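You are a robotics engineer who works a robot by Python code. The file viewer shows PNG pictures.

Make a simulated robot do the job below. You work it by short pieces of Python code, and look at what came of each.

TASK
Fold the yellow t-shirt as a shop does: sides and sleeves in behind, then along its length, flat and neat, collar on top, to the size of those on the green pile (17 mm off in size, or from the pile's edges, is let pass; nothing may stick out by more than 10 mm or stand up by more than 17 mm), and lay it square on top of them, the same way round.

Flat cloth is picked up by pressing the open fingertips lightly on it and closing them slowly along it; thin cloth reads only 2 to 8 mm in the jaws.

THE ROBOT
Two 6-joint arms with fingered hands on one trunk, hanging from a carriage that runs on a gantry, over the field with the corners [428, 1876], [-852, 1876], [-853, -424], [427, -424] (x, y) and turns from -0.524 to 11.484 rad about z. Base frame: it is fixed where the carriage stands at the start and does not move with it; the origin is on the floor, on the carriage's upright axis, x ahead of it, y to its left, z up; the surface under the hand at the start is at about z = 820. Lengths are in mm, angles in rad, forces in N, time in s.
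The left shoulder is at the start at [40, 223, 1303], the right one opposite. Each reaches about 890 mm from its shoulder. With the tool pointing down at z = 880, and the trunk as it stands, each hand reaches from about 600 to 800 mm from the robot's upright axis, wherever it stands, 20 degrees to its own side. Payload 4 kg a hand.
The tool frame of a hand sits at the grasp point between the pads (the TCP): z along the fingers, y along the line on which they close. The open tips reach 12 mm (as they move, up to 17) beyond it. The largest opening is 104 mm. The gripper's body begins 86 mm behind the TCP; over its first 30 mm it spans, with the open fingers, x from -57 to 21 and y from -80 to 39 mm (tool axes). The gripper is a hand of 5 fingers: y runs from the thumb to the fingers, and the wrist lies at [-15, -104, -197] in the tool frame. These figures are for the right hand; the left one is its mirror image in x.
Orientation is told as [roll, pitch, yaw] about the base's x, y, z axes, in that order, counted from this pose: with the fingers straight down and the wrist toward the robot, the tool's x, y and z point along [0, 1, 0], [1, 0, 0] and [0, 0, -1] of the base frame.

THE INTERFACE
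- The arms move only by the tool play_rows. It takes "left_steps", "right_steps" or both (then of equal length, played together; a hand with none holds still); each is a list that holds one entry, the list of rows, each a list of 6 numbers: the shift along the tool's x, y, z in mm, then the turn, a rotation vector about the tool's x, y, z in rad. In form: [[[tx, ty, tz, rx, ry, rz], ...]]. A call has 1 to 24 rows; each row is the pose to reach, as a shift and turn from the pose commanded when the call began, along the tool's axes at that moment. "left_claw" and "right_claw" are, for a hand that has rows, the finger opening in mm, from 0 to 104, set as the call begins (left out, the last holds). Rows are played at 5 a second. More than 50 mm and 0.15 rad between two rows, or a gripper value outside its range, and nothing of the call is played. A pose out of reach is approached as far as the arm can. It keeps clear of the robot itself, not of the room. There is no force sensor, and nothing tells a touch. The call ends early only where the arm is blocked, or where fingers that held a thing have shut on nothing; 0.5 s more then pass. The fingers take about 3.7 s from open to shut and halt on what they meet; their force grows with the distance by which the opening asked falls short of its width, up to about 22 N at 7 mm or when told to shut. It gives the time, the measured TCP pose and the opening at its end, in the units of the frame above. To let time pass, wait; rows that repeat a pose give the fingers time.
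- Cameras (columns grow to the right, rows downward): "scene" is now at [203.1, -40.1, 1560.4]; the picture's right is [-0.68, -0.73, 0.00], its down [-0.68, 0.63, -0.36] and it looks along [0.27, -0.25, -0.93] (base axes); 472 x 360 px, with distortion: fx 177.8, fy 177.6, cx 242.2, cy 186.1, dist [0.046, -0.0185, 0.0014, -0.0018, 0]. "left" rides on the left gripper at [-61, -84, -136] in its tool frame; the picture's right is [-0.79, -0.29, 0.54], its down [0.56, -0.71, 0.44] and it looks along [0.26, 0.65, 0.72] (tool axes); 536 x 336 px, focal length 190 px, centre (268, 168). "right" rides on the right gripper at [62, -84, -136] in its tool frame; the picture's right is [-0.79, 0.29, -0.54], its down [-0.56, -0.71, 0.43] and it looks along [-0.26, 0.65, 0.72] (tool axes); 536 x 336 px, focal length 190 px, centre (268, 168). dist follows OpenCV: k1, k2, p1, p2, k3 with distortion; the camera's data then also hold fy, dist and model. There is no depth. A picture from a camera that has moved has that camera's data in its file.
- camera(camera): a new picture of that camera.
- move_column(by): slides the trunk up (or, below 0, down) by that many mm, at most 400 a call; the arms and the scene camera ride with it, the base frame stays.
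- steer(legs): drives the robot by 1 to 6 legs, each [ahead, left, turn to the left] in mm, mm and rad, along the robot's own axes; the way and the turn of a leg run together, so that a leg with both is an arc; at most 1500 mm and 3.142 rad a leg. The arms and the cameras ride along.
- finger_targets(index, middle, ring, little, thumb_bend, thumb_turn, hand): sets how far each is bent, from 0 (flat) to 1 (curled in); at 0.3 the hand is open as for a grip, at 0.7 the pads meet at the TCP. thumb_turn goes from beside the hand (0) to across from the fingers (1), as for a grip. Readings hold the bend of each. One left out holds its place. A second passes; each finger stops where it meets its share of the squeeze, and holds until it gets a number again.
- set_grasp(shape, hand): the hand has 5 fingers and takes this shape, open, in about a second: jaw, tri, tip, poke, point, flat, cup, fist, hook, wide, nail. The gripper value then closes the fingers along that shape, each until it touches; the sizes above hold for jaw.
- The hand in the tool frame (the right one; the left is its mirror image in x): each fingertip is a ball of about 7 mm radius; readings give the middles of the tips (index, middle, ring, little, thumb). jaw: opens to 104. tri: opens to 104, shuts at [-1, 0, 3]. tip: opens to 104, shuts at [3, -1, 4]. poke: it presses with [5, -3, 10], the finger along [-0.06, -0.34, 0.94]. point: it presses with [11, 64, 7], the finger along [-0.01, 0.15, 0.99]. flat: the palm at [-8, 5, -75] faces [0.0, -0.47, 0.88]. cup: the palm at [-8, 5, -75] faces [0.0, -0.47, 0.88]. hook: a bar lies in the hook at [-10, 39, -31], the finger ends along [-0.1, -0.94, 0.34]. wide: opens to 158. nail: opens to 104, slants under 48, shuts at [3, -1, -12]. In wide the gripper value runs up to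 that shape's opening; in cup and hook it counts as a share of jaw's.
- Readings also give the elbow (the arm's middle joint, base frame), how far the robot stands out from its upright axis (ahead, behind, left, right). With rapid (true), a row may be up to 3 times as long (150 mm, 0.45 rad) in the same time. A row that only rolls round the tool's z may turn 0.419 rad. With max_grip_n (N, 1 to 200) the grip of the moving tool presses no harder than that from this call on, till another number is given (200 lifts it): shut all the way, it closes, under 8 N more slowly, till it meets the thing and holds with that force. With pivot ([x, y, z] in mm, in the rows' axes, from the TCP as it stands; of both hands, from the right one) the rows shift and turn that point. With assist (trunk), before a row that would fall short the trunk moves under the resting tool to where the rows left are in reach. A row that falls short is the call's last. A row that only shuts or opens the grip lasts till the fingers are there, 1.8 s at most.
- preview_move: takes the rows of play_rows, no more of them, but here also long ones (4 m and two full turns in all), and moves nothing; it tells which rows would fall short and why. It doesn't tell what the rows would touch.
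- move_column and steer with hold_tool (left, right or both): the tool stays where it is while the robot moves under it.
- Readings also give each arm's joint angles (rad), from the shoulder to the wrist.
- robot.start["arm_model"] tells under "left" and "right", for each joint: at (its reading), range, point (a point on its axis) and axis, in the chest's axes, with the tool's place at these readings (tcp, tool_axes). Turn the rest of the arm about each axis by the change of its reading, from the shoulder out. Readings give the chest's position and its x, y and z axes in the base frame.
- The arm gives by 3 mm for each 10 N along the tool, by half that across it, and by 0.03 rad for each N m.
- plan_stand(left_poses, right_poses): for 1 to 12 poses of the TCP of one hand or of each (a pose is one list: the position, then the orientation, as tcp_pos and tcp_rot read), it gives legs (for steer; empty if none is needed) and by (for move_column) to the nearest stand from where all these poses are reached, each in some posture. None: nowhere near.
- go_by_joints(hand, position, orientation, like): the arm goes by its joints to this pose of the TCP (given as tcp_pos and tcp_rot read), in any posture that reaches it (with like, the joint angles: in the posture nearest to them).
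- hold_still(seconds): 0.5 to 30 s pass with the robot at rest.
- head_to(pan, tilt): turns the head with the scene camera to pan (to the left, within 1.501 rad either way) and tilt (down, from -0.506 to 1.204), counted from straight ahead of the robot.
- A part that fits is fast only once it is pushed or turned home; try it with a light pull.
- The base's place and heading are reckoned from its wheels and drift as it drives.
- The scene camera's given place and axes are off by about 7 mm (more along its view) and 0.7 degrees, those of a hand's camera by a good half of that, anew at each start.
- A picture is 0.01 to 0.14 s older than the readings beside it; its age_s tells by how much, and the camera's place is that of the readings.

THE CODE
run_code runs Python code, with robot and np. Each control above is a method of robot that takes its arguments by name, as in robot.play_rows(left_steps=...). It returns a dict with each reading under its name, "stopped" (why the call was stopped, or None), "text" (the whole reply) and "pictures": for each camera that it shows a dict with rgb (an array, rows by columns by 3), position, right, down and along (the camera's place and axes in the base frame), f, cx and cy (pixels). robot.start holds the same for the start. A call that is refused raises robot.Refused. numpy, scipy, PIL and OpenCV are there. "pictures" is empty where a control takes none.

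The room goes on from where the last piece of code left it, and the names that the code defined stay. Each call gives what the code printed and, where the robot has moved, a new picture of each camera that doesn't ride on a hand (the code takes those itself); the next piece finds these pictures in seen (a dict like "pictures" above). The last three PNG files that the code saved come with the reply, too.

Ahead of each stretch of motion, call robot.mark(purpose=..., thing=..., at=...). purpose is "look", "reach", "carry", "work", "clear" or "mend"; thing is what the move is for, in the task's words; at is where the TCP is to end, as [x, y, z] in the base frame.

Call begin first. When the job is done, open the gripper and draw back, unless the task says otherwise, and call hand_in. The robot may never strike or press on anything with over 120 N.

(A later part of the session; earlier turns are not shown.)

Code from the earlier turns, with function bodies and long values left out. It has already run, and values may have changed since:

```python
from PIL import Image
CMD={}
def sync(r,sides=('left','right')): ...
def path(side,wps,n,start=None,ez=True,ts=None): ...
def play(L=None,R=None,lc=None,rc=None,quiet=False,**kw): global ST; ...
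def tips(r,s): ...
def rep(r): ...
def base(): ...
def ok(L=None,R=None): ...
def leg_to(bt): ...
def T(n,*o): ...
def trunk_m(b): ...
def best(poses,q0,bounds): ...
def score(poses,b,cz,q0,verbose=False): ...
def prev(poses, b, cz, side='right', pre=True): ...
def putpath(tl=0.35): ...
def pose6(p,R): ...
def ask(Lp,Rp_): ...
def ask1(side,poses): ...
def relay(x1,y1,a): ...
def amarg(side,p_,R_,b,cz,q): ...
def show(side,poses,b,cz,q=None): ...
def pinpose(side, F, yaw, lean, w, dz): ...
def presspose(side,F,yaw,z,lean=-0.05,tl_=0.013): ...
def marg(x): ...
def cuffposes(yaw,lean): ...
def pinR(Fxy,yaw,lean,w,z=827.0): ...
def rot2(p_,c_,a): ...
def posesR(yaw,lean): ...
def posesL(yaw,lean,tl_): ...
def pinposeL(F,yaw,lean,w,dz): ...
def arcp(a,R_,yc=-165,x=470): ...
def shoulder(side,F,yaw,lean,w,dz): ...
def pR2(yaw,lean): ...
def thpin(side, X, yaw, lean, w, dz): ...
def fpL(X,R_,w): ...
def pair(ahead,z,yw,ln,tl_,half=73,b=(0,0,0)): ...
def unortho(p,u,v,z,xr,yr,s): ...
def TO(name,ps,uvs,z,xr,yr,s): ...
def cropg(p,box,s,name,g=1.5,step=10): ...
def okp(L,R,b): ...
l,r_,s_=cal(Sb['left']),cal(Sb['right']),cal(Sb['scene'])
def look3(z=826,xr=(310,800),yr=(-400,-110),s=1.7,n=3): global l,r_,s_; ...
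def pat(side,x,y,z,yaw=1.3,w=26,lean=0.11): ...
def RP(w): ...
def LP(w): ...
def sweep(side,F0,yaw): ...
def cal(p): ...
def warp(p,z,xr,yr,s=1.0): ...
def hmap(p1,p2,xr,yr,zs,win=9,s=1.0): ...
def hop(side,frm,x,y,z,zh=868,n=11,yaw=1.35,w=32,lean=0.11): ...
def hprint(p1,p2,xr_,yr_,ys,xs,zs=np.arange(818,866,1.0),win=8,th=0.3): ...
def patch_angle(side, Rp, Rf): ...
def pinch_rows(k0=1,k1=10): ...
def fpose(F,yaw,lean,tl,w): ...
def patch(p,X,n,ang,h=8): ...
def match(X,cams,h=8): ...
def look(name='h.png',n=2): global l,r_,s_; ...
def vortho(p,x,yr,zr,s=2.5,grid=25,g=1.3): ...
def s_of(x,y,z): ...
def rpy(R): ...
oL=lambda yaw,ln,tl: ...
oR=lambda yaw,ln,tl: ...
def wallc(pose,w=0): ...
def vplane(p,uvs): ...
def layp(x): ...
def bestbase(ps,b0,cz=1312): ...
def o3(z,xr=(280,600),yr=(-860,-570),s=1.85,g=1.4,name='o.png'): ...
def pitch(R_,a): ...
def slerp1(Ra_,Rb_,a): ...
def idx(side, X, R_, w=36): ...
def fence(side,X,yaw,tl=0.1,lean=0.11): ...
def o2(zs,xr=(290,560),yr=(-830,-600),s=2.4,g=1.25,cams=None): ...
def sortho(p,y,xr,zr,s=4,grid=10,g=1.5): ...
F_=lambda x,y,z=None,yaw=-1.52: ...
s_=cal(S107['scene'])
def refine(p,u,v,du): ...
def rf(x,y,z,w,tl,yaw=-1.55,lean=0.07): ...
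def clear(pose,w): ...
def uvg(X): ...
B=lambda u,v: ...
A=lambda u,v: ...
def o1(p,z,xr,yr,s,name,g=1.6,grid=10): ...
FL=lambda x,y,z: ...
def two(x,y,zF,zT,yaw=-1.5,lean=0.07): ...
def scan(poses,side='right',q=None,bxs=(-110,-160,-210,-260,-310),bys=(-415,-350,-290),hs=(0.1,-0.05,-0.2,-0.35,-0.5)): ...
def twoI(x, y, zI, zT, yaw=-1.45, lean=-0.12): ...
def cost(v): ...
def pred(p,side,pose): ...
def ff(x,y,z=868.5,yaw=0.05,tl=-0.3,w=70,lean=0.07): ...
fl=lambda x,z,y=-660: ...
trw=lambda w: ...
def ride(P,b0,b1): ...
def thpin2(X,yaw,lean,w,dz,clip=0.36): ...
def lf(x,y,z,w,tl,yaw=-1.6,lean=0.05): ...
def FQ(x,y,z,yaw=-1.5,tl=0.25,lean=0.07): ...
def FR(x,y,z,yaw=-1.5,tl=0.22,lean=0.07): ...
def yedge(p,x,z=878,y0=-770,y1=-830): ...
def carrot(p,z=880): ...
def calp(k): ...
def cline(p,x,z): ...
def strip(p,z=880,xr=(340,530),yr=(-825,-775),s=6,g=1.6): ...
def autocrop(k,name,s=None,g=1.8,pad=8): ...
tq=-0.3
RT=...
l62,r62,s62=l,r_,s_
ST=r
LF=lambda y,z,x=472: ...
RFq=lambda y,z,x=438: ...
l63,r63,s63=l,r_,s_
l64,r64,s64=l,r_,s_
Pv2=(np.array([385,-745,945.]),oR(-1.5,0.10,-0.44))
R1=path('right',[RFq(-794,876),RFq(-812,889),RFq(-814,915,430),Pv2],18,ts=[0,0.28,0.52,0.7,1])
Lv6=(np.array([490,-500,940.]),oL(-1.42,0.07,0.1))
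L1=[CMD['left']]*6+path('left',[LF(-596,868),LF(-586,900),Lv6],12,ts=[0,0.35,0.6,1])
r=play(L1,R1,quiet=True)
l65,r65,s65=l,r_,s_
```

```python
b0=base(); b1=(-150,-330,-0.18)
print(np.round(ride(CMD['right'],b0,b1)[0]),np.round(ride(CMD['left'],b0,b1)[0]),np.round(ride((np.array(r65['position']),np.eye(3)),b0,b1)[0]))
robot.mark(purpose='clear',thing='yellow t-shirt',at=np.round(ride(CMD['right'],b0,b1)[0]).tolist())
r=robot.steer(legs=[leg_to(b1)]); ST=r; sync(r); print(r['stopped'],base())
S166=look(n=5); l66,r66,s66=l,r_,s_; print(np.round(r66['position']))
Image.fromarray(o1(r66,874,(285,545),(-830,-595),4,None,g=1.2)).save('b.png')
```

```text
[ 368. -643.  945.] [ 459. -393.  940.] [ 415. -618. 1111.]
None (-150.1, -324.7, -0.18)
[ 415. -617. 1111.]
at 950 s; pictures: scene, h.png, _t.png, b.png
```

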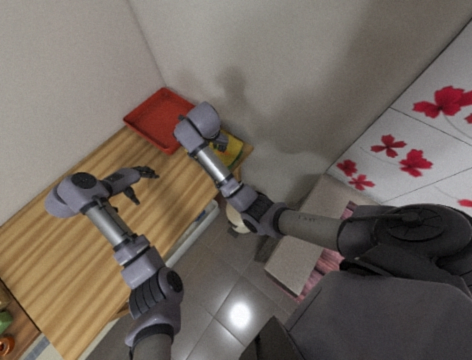

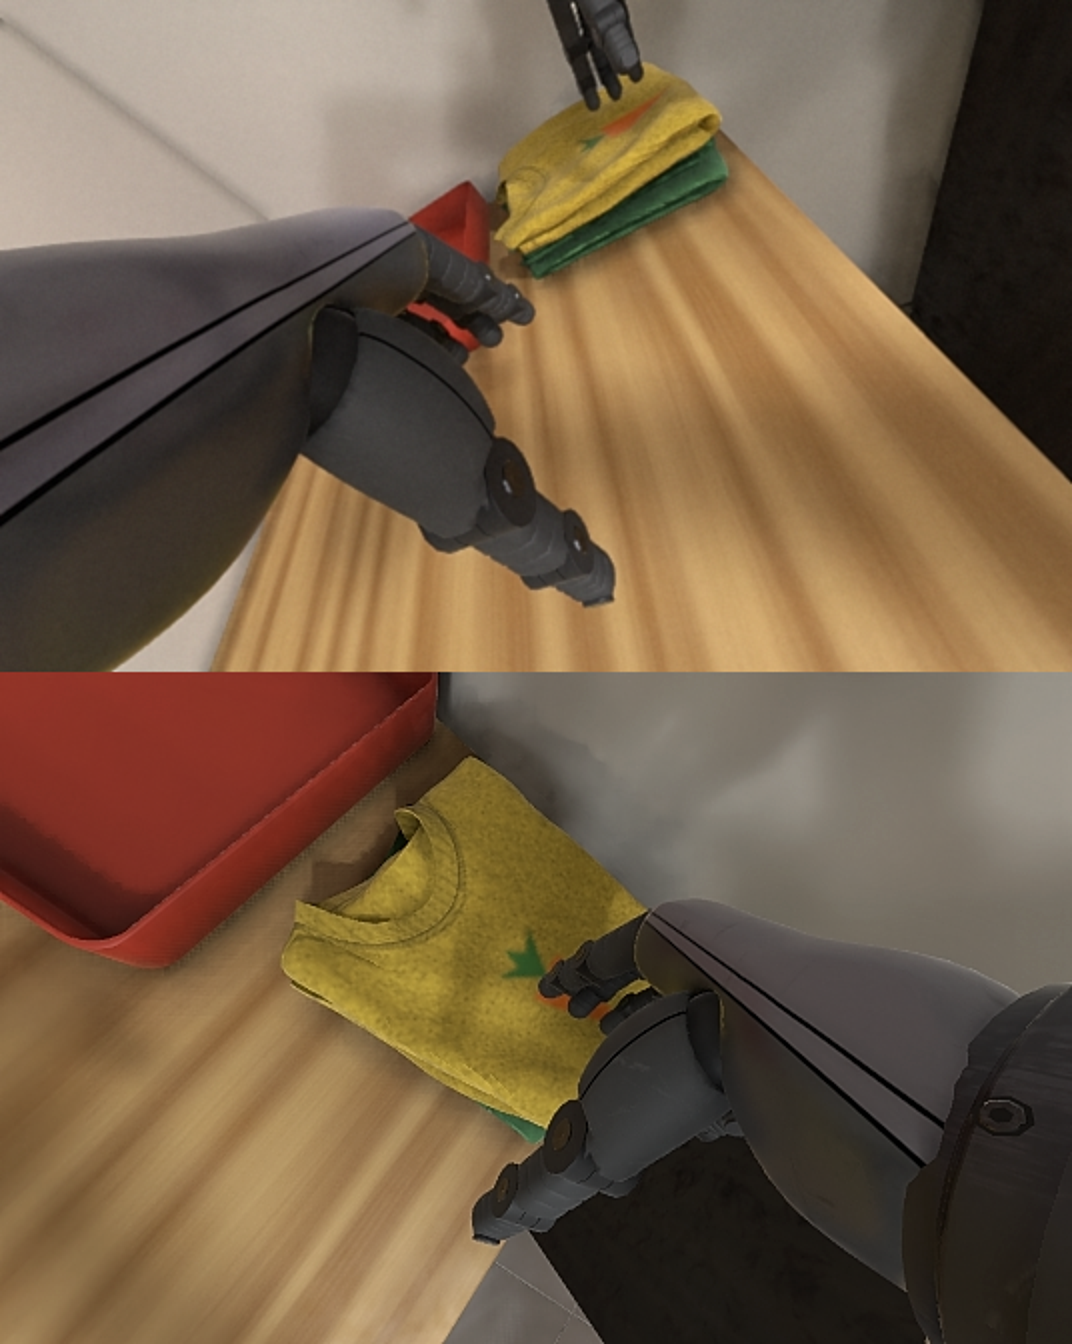

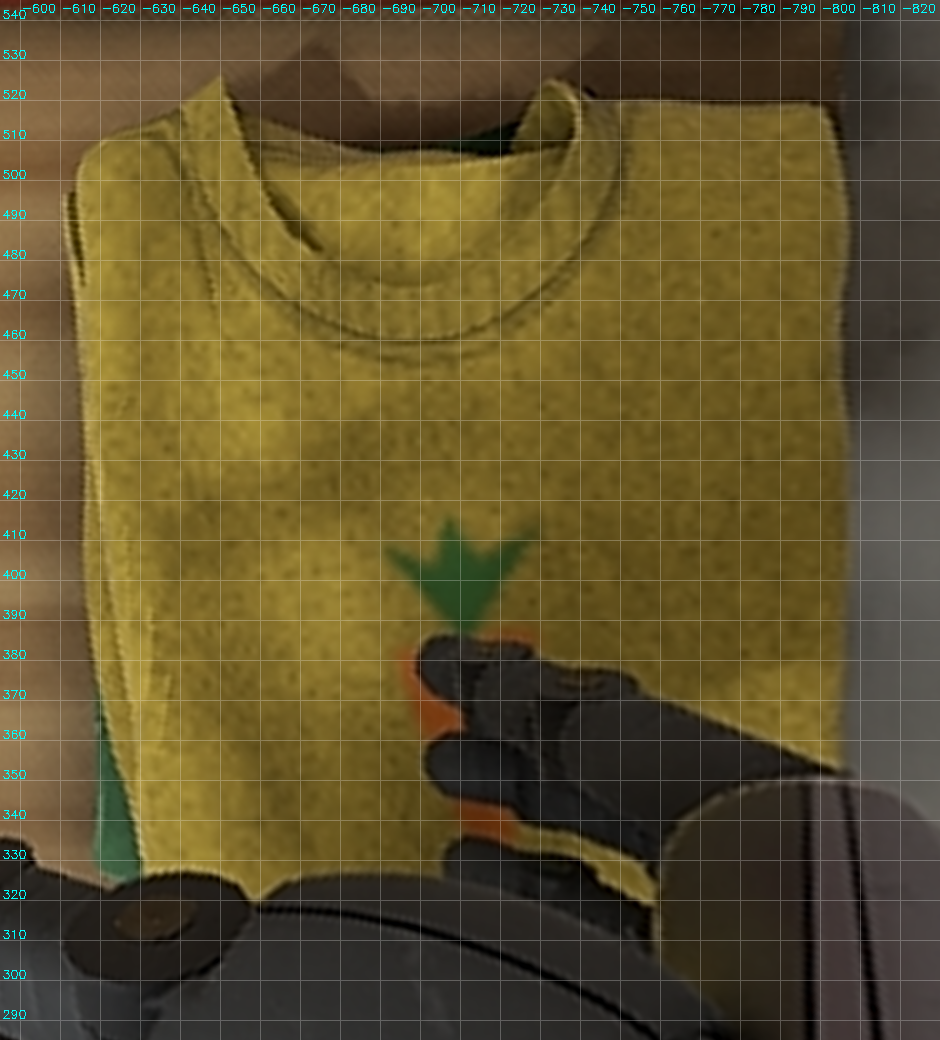

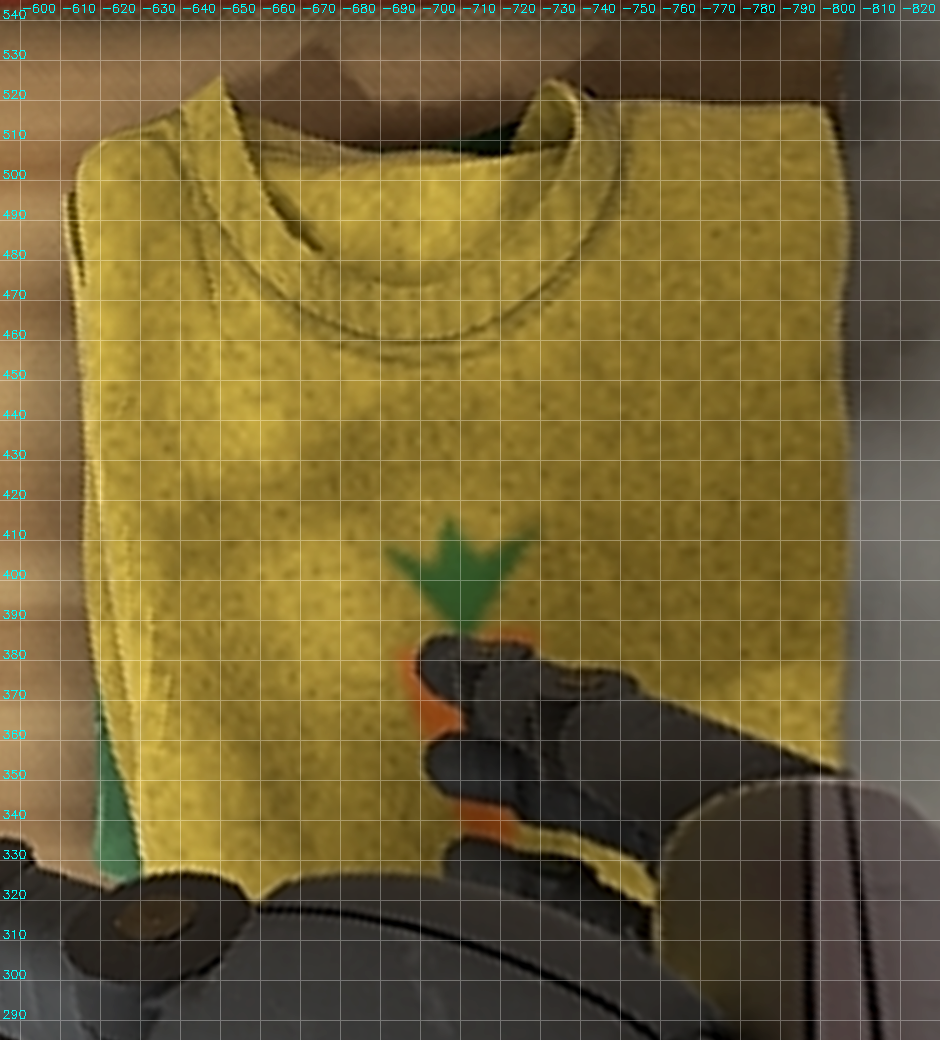

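```python
hprint(r65,r66,(300,530),(-812,-610),list(range(-625,-800,-14)),list(range(515,300,-15)),zs=np.arange(862,905,1.0),win=9,th=0.3)
pts=np.array([[495,-611],[450,-615],[400,-616.3],[370,-620],[305,-631],[302,-640],[304,-700],[311,-770],[315,-800],[400,-803],[470,-803],[516,-797],[525,-735],[526,-650],[505,-615]])
U=np.array([uvg(p) for p in pts]); print('u',U[:,0].min(),U[:,0].max(),'v',U[:,1].min(),U[:,1].max(),'size',np.ptp(U,axis=0))
Image.fromarray(np.vstack([sortho(l65,-625,(280,550),(815,975),s=3.6,g=1.5),sortho(l66,-795,(280,550),(840,910),s=3.6,g=1.5)])).save('a.png')
cropg(l65,(240,30,430,185),6,'c.png',g=1.3)
```

```text
x\y   -625  -639  -653  -667  -681  -695  -709  -723  -737  -751  -765  -779  -793
 515   877   878   879   879   864   867   872   865   864   880   874   869   881
 500   878   880   881   881   880   869   877   866   865   882   880   882   883
 485   880   881   883   884   883   878   880   883   884   884   885   887   887
 470   879   882   883   883   880   877   879   882   884   886   888   890   889
 455   879   883   883   882   879   878   879   881   886   887   890   890   890
 440   881   883   883   883   880   879   879   881   886   888   890   890   890
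 425   881   883   883   883   882   879   879   880   884   888   889     .     .
 410   873   884   882   882   881   880   879   879   881   886   887     .     .
 395   870   887   882   880   881   880   879   878   880   883   885   887   887
 380   869   888   883   879     .     .     .     .     .     .   884     .   886
 365     .   888     .     .     .     .     .     .     .     .     .     .     .
 350   880   883     .     .     .     .     .     .     .     .     .     .     .
 335     .     .     .     .     .     .     .     .     .     .     .     .     .
 320     .     .     .     .     .     .     .     .     .     .     .     .     .
 305     .     .     .     .     .     .     .   885     .     .     .     .     .
u -119.0 105.3 v -89.3 101.1 size [224.3 190.4]
at 950 s; pictures: a.png, c.png
```

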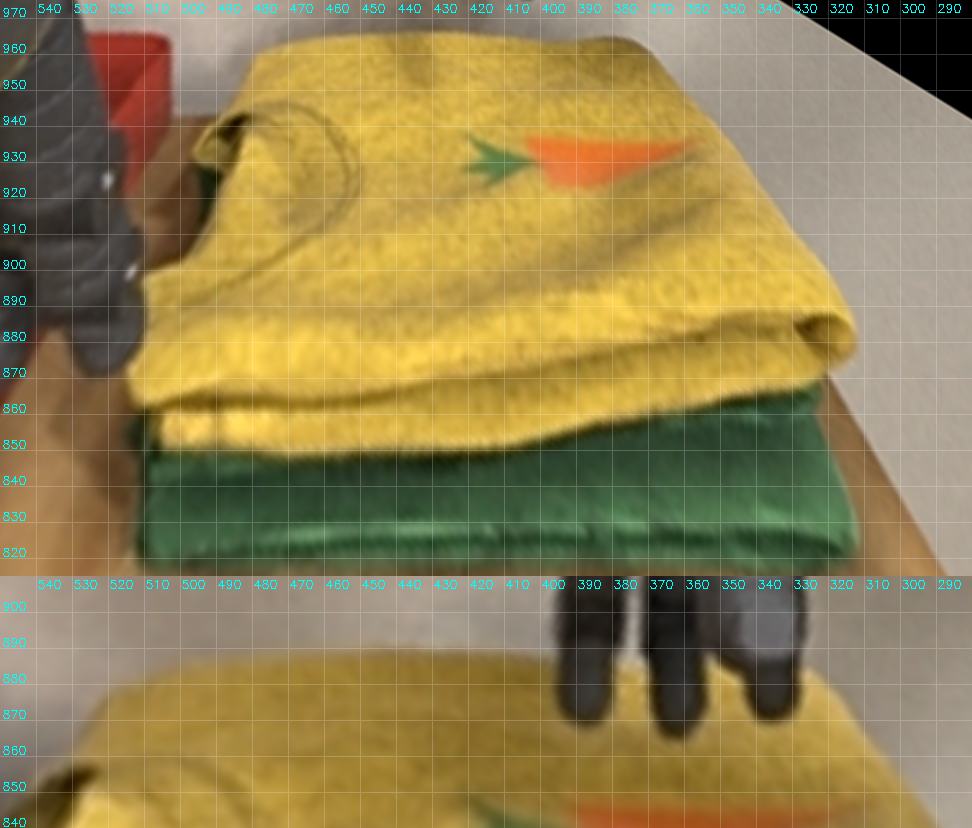

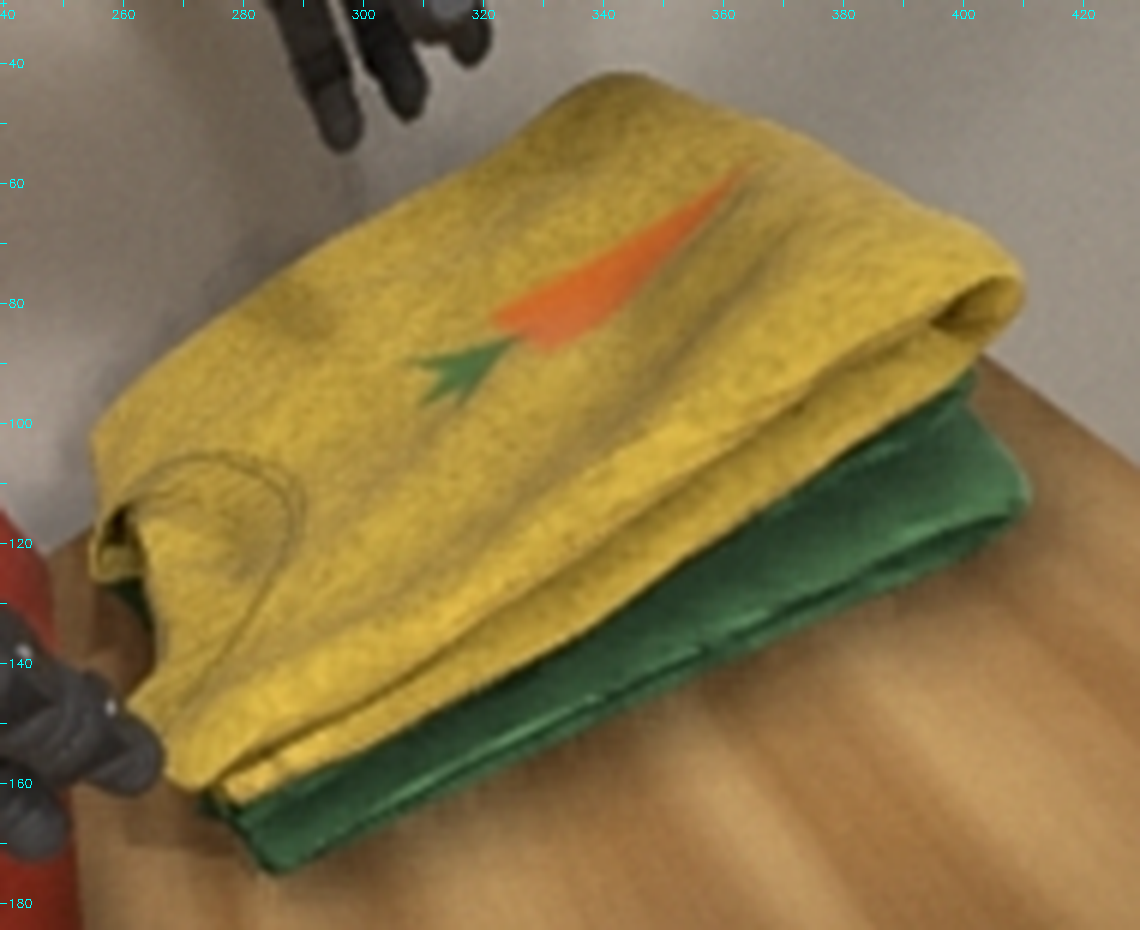

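```python
Pe=(CMD['right'][0]+[5,-5,45],oR(-1.45,0.06,-0.15)); R1=path('right',[Pe],7); ok(None,R1)
b0=base(); b1=(-190,-170,-0.08)
robot.mark(purpose='clear',thing='yellow t-shirt',at=np.round(ride(Pe,b0,b1)[0]).tolist())
r=play(None,R1,rc=100,quiet=True); print(r['stopped'])
r=robot.steer(legs=[leg_to(b1)]); ST=r; sync(r); rep(r); print(base())
S167=look(n=4)
cropg(s_,(170,45,310,175),7,'a.png',g=1.2)
```

```text
None
t 953.3 stopped None chest [-187.8, -173.5, 1312.3]
  left [423.6, -175.8, 940.1] [-0.066, -0.098, -1.262] err [0. 0. 0.] w 96.7 bend [0.31, 0.32, 0.32, 0.33, 0.33, 0.98]
     tips [[-11.1, 56.3, 3.3], [9.4, 56.9, 4.0], [31.1, 56.8, 1.3], [53.1, 51.5, -16.8], [0.3, -58.5, 2.1]]
  right [364.2, -438.7, 989.0] [0.059, 0.155, -1.353] err [0. 0. 0.] w 95.9 bend [0.32, 0.31, 0.31, 0.32, 0.34, 0.98]
     tips [[11.0, 56.2, 4.2], [-10.7, 57.0, 3.7], [-31.2, 56.9, 1.0], [-54.4, 52.8, -17.9], [-0.3, -57.6, 1.7]]
(-186.0, -171.6, -0.079)
at 953 s; pictures: scene, h.png, a.png
```

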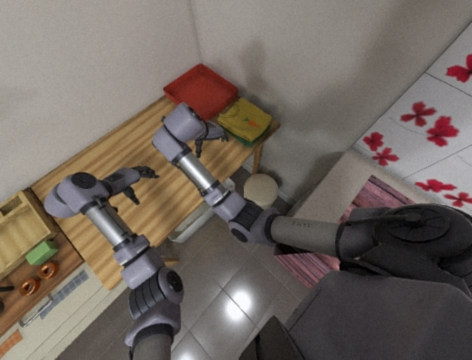

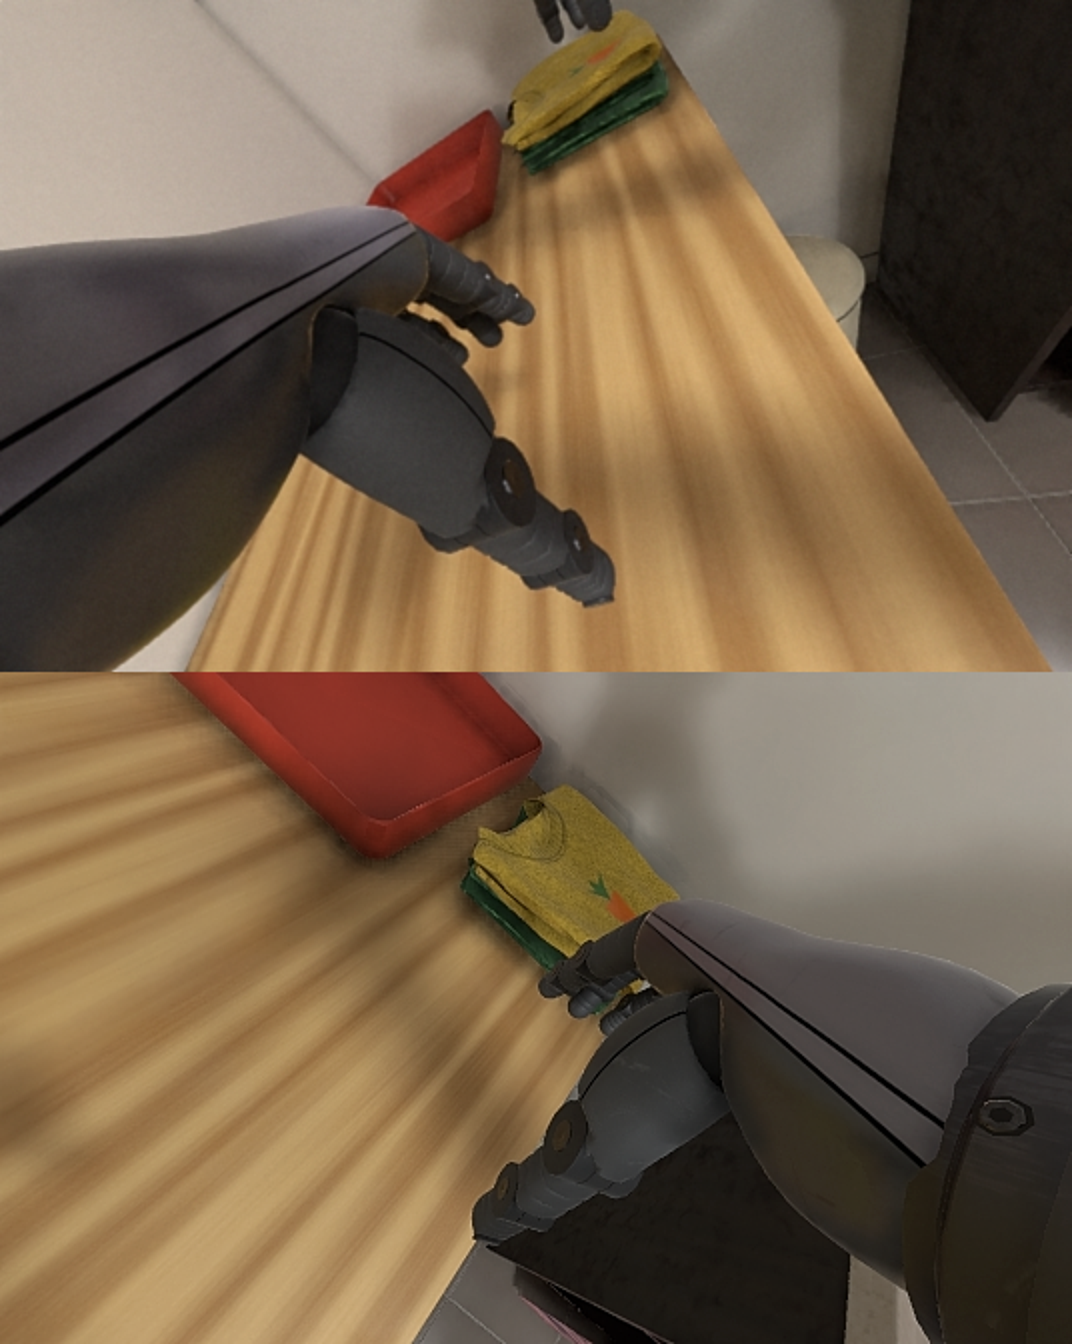

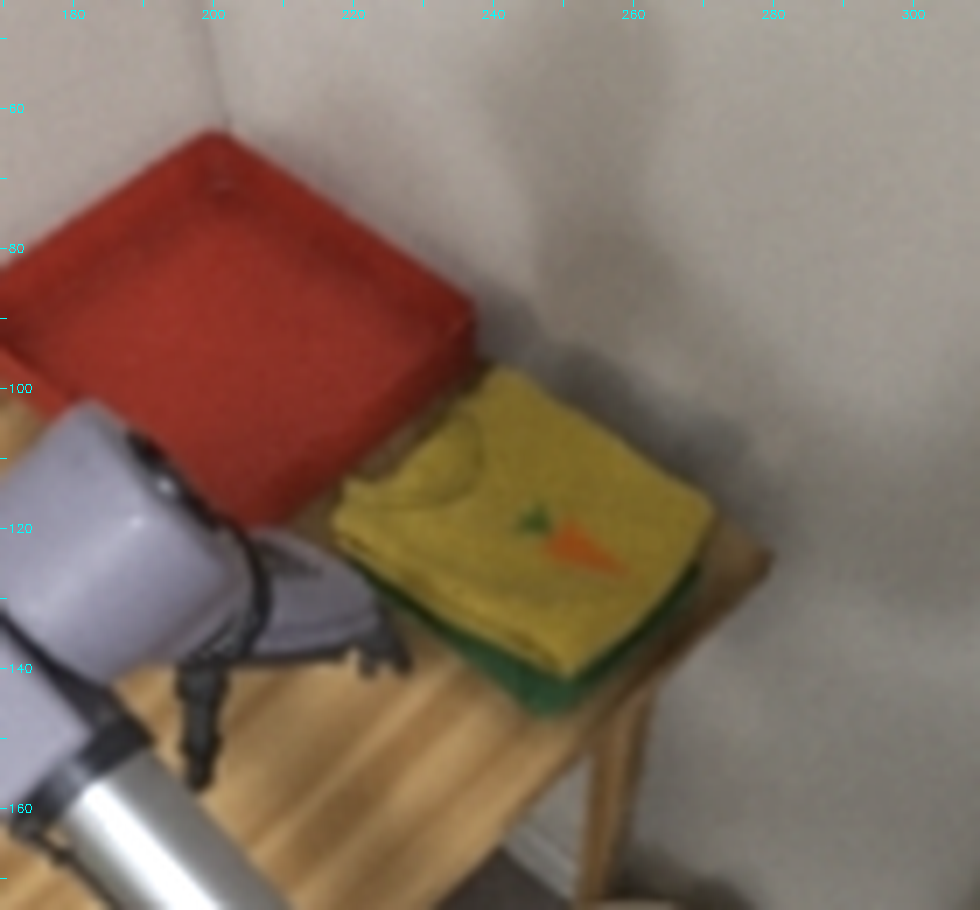

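Request:
hand_in()

```text
Handed in.
```

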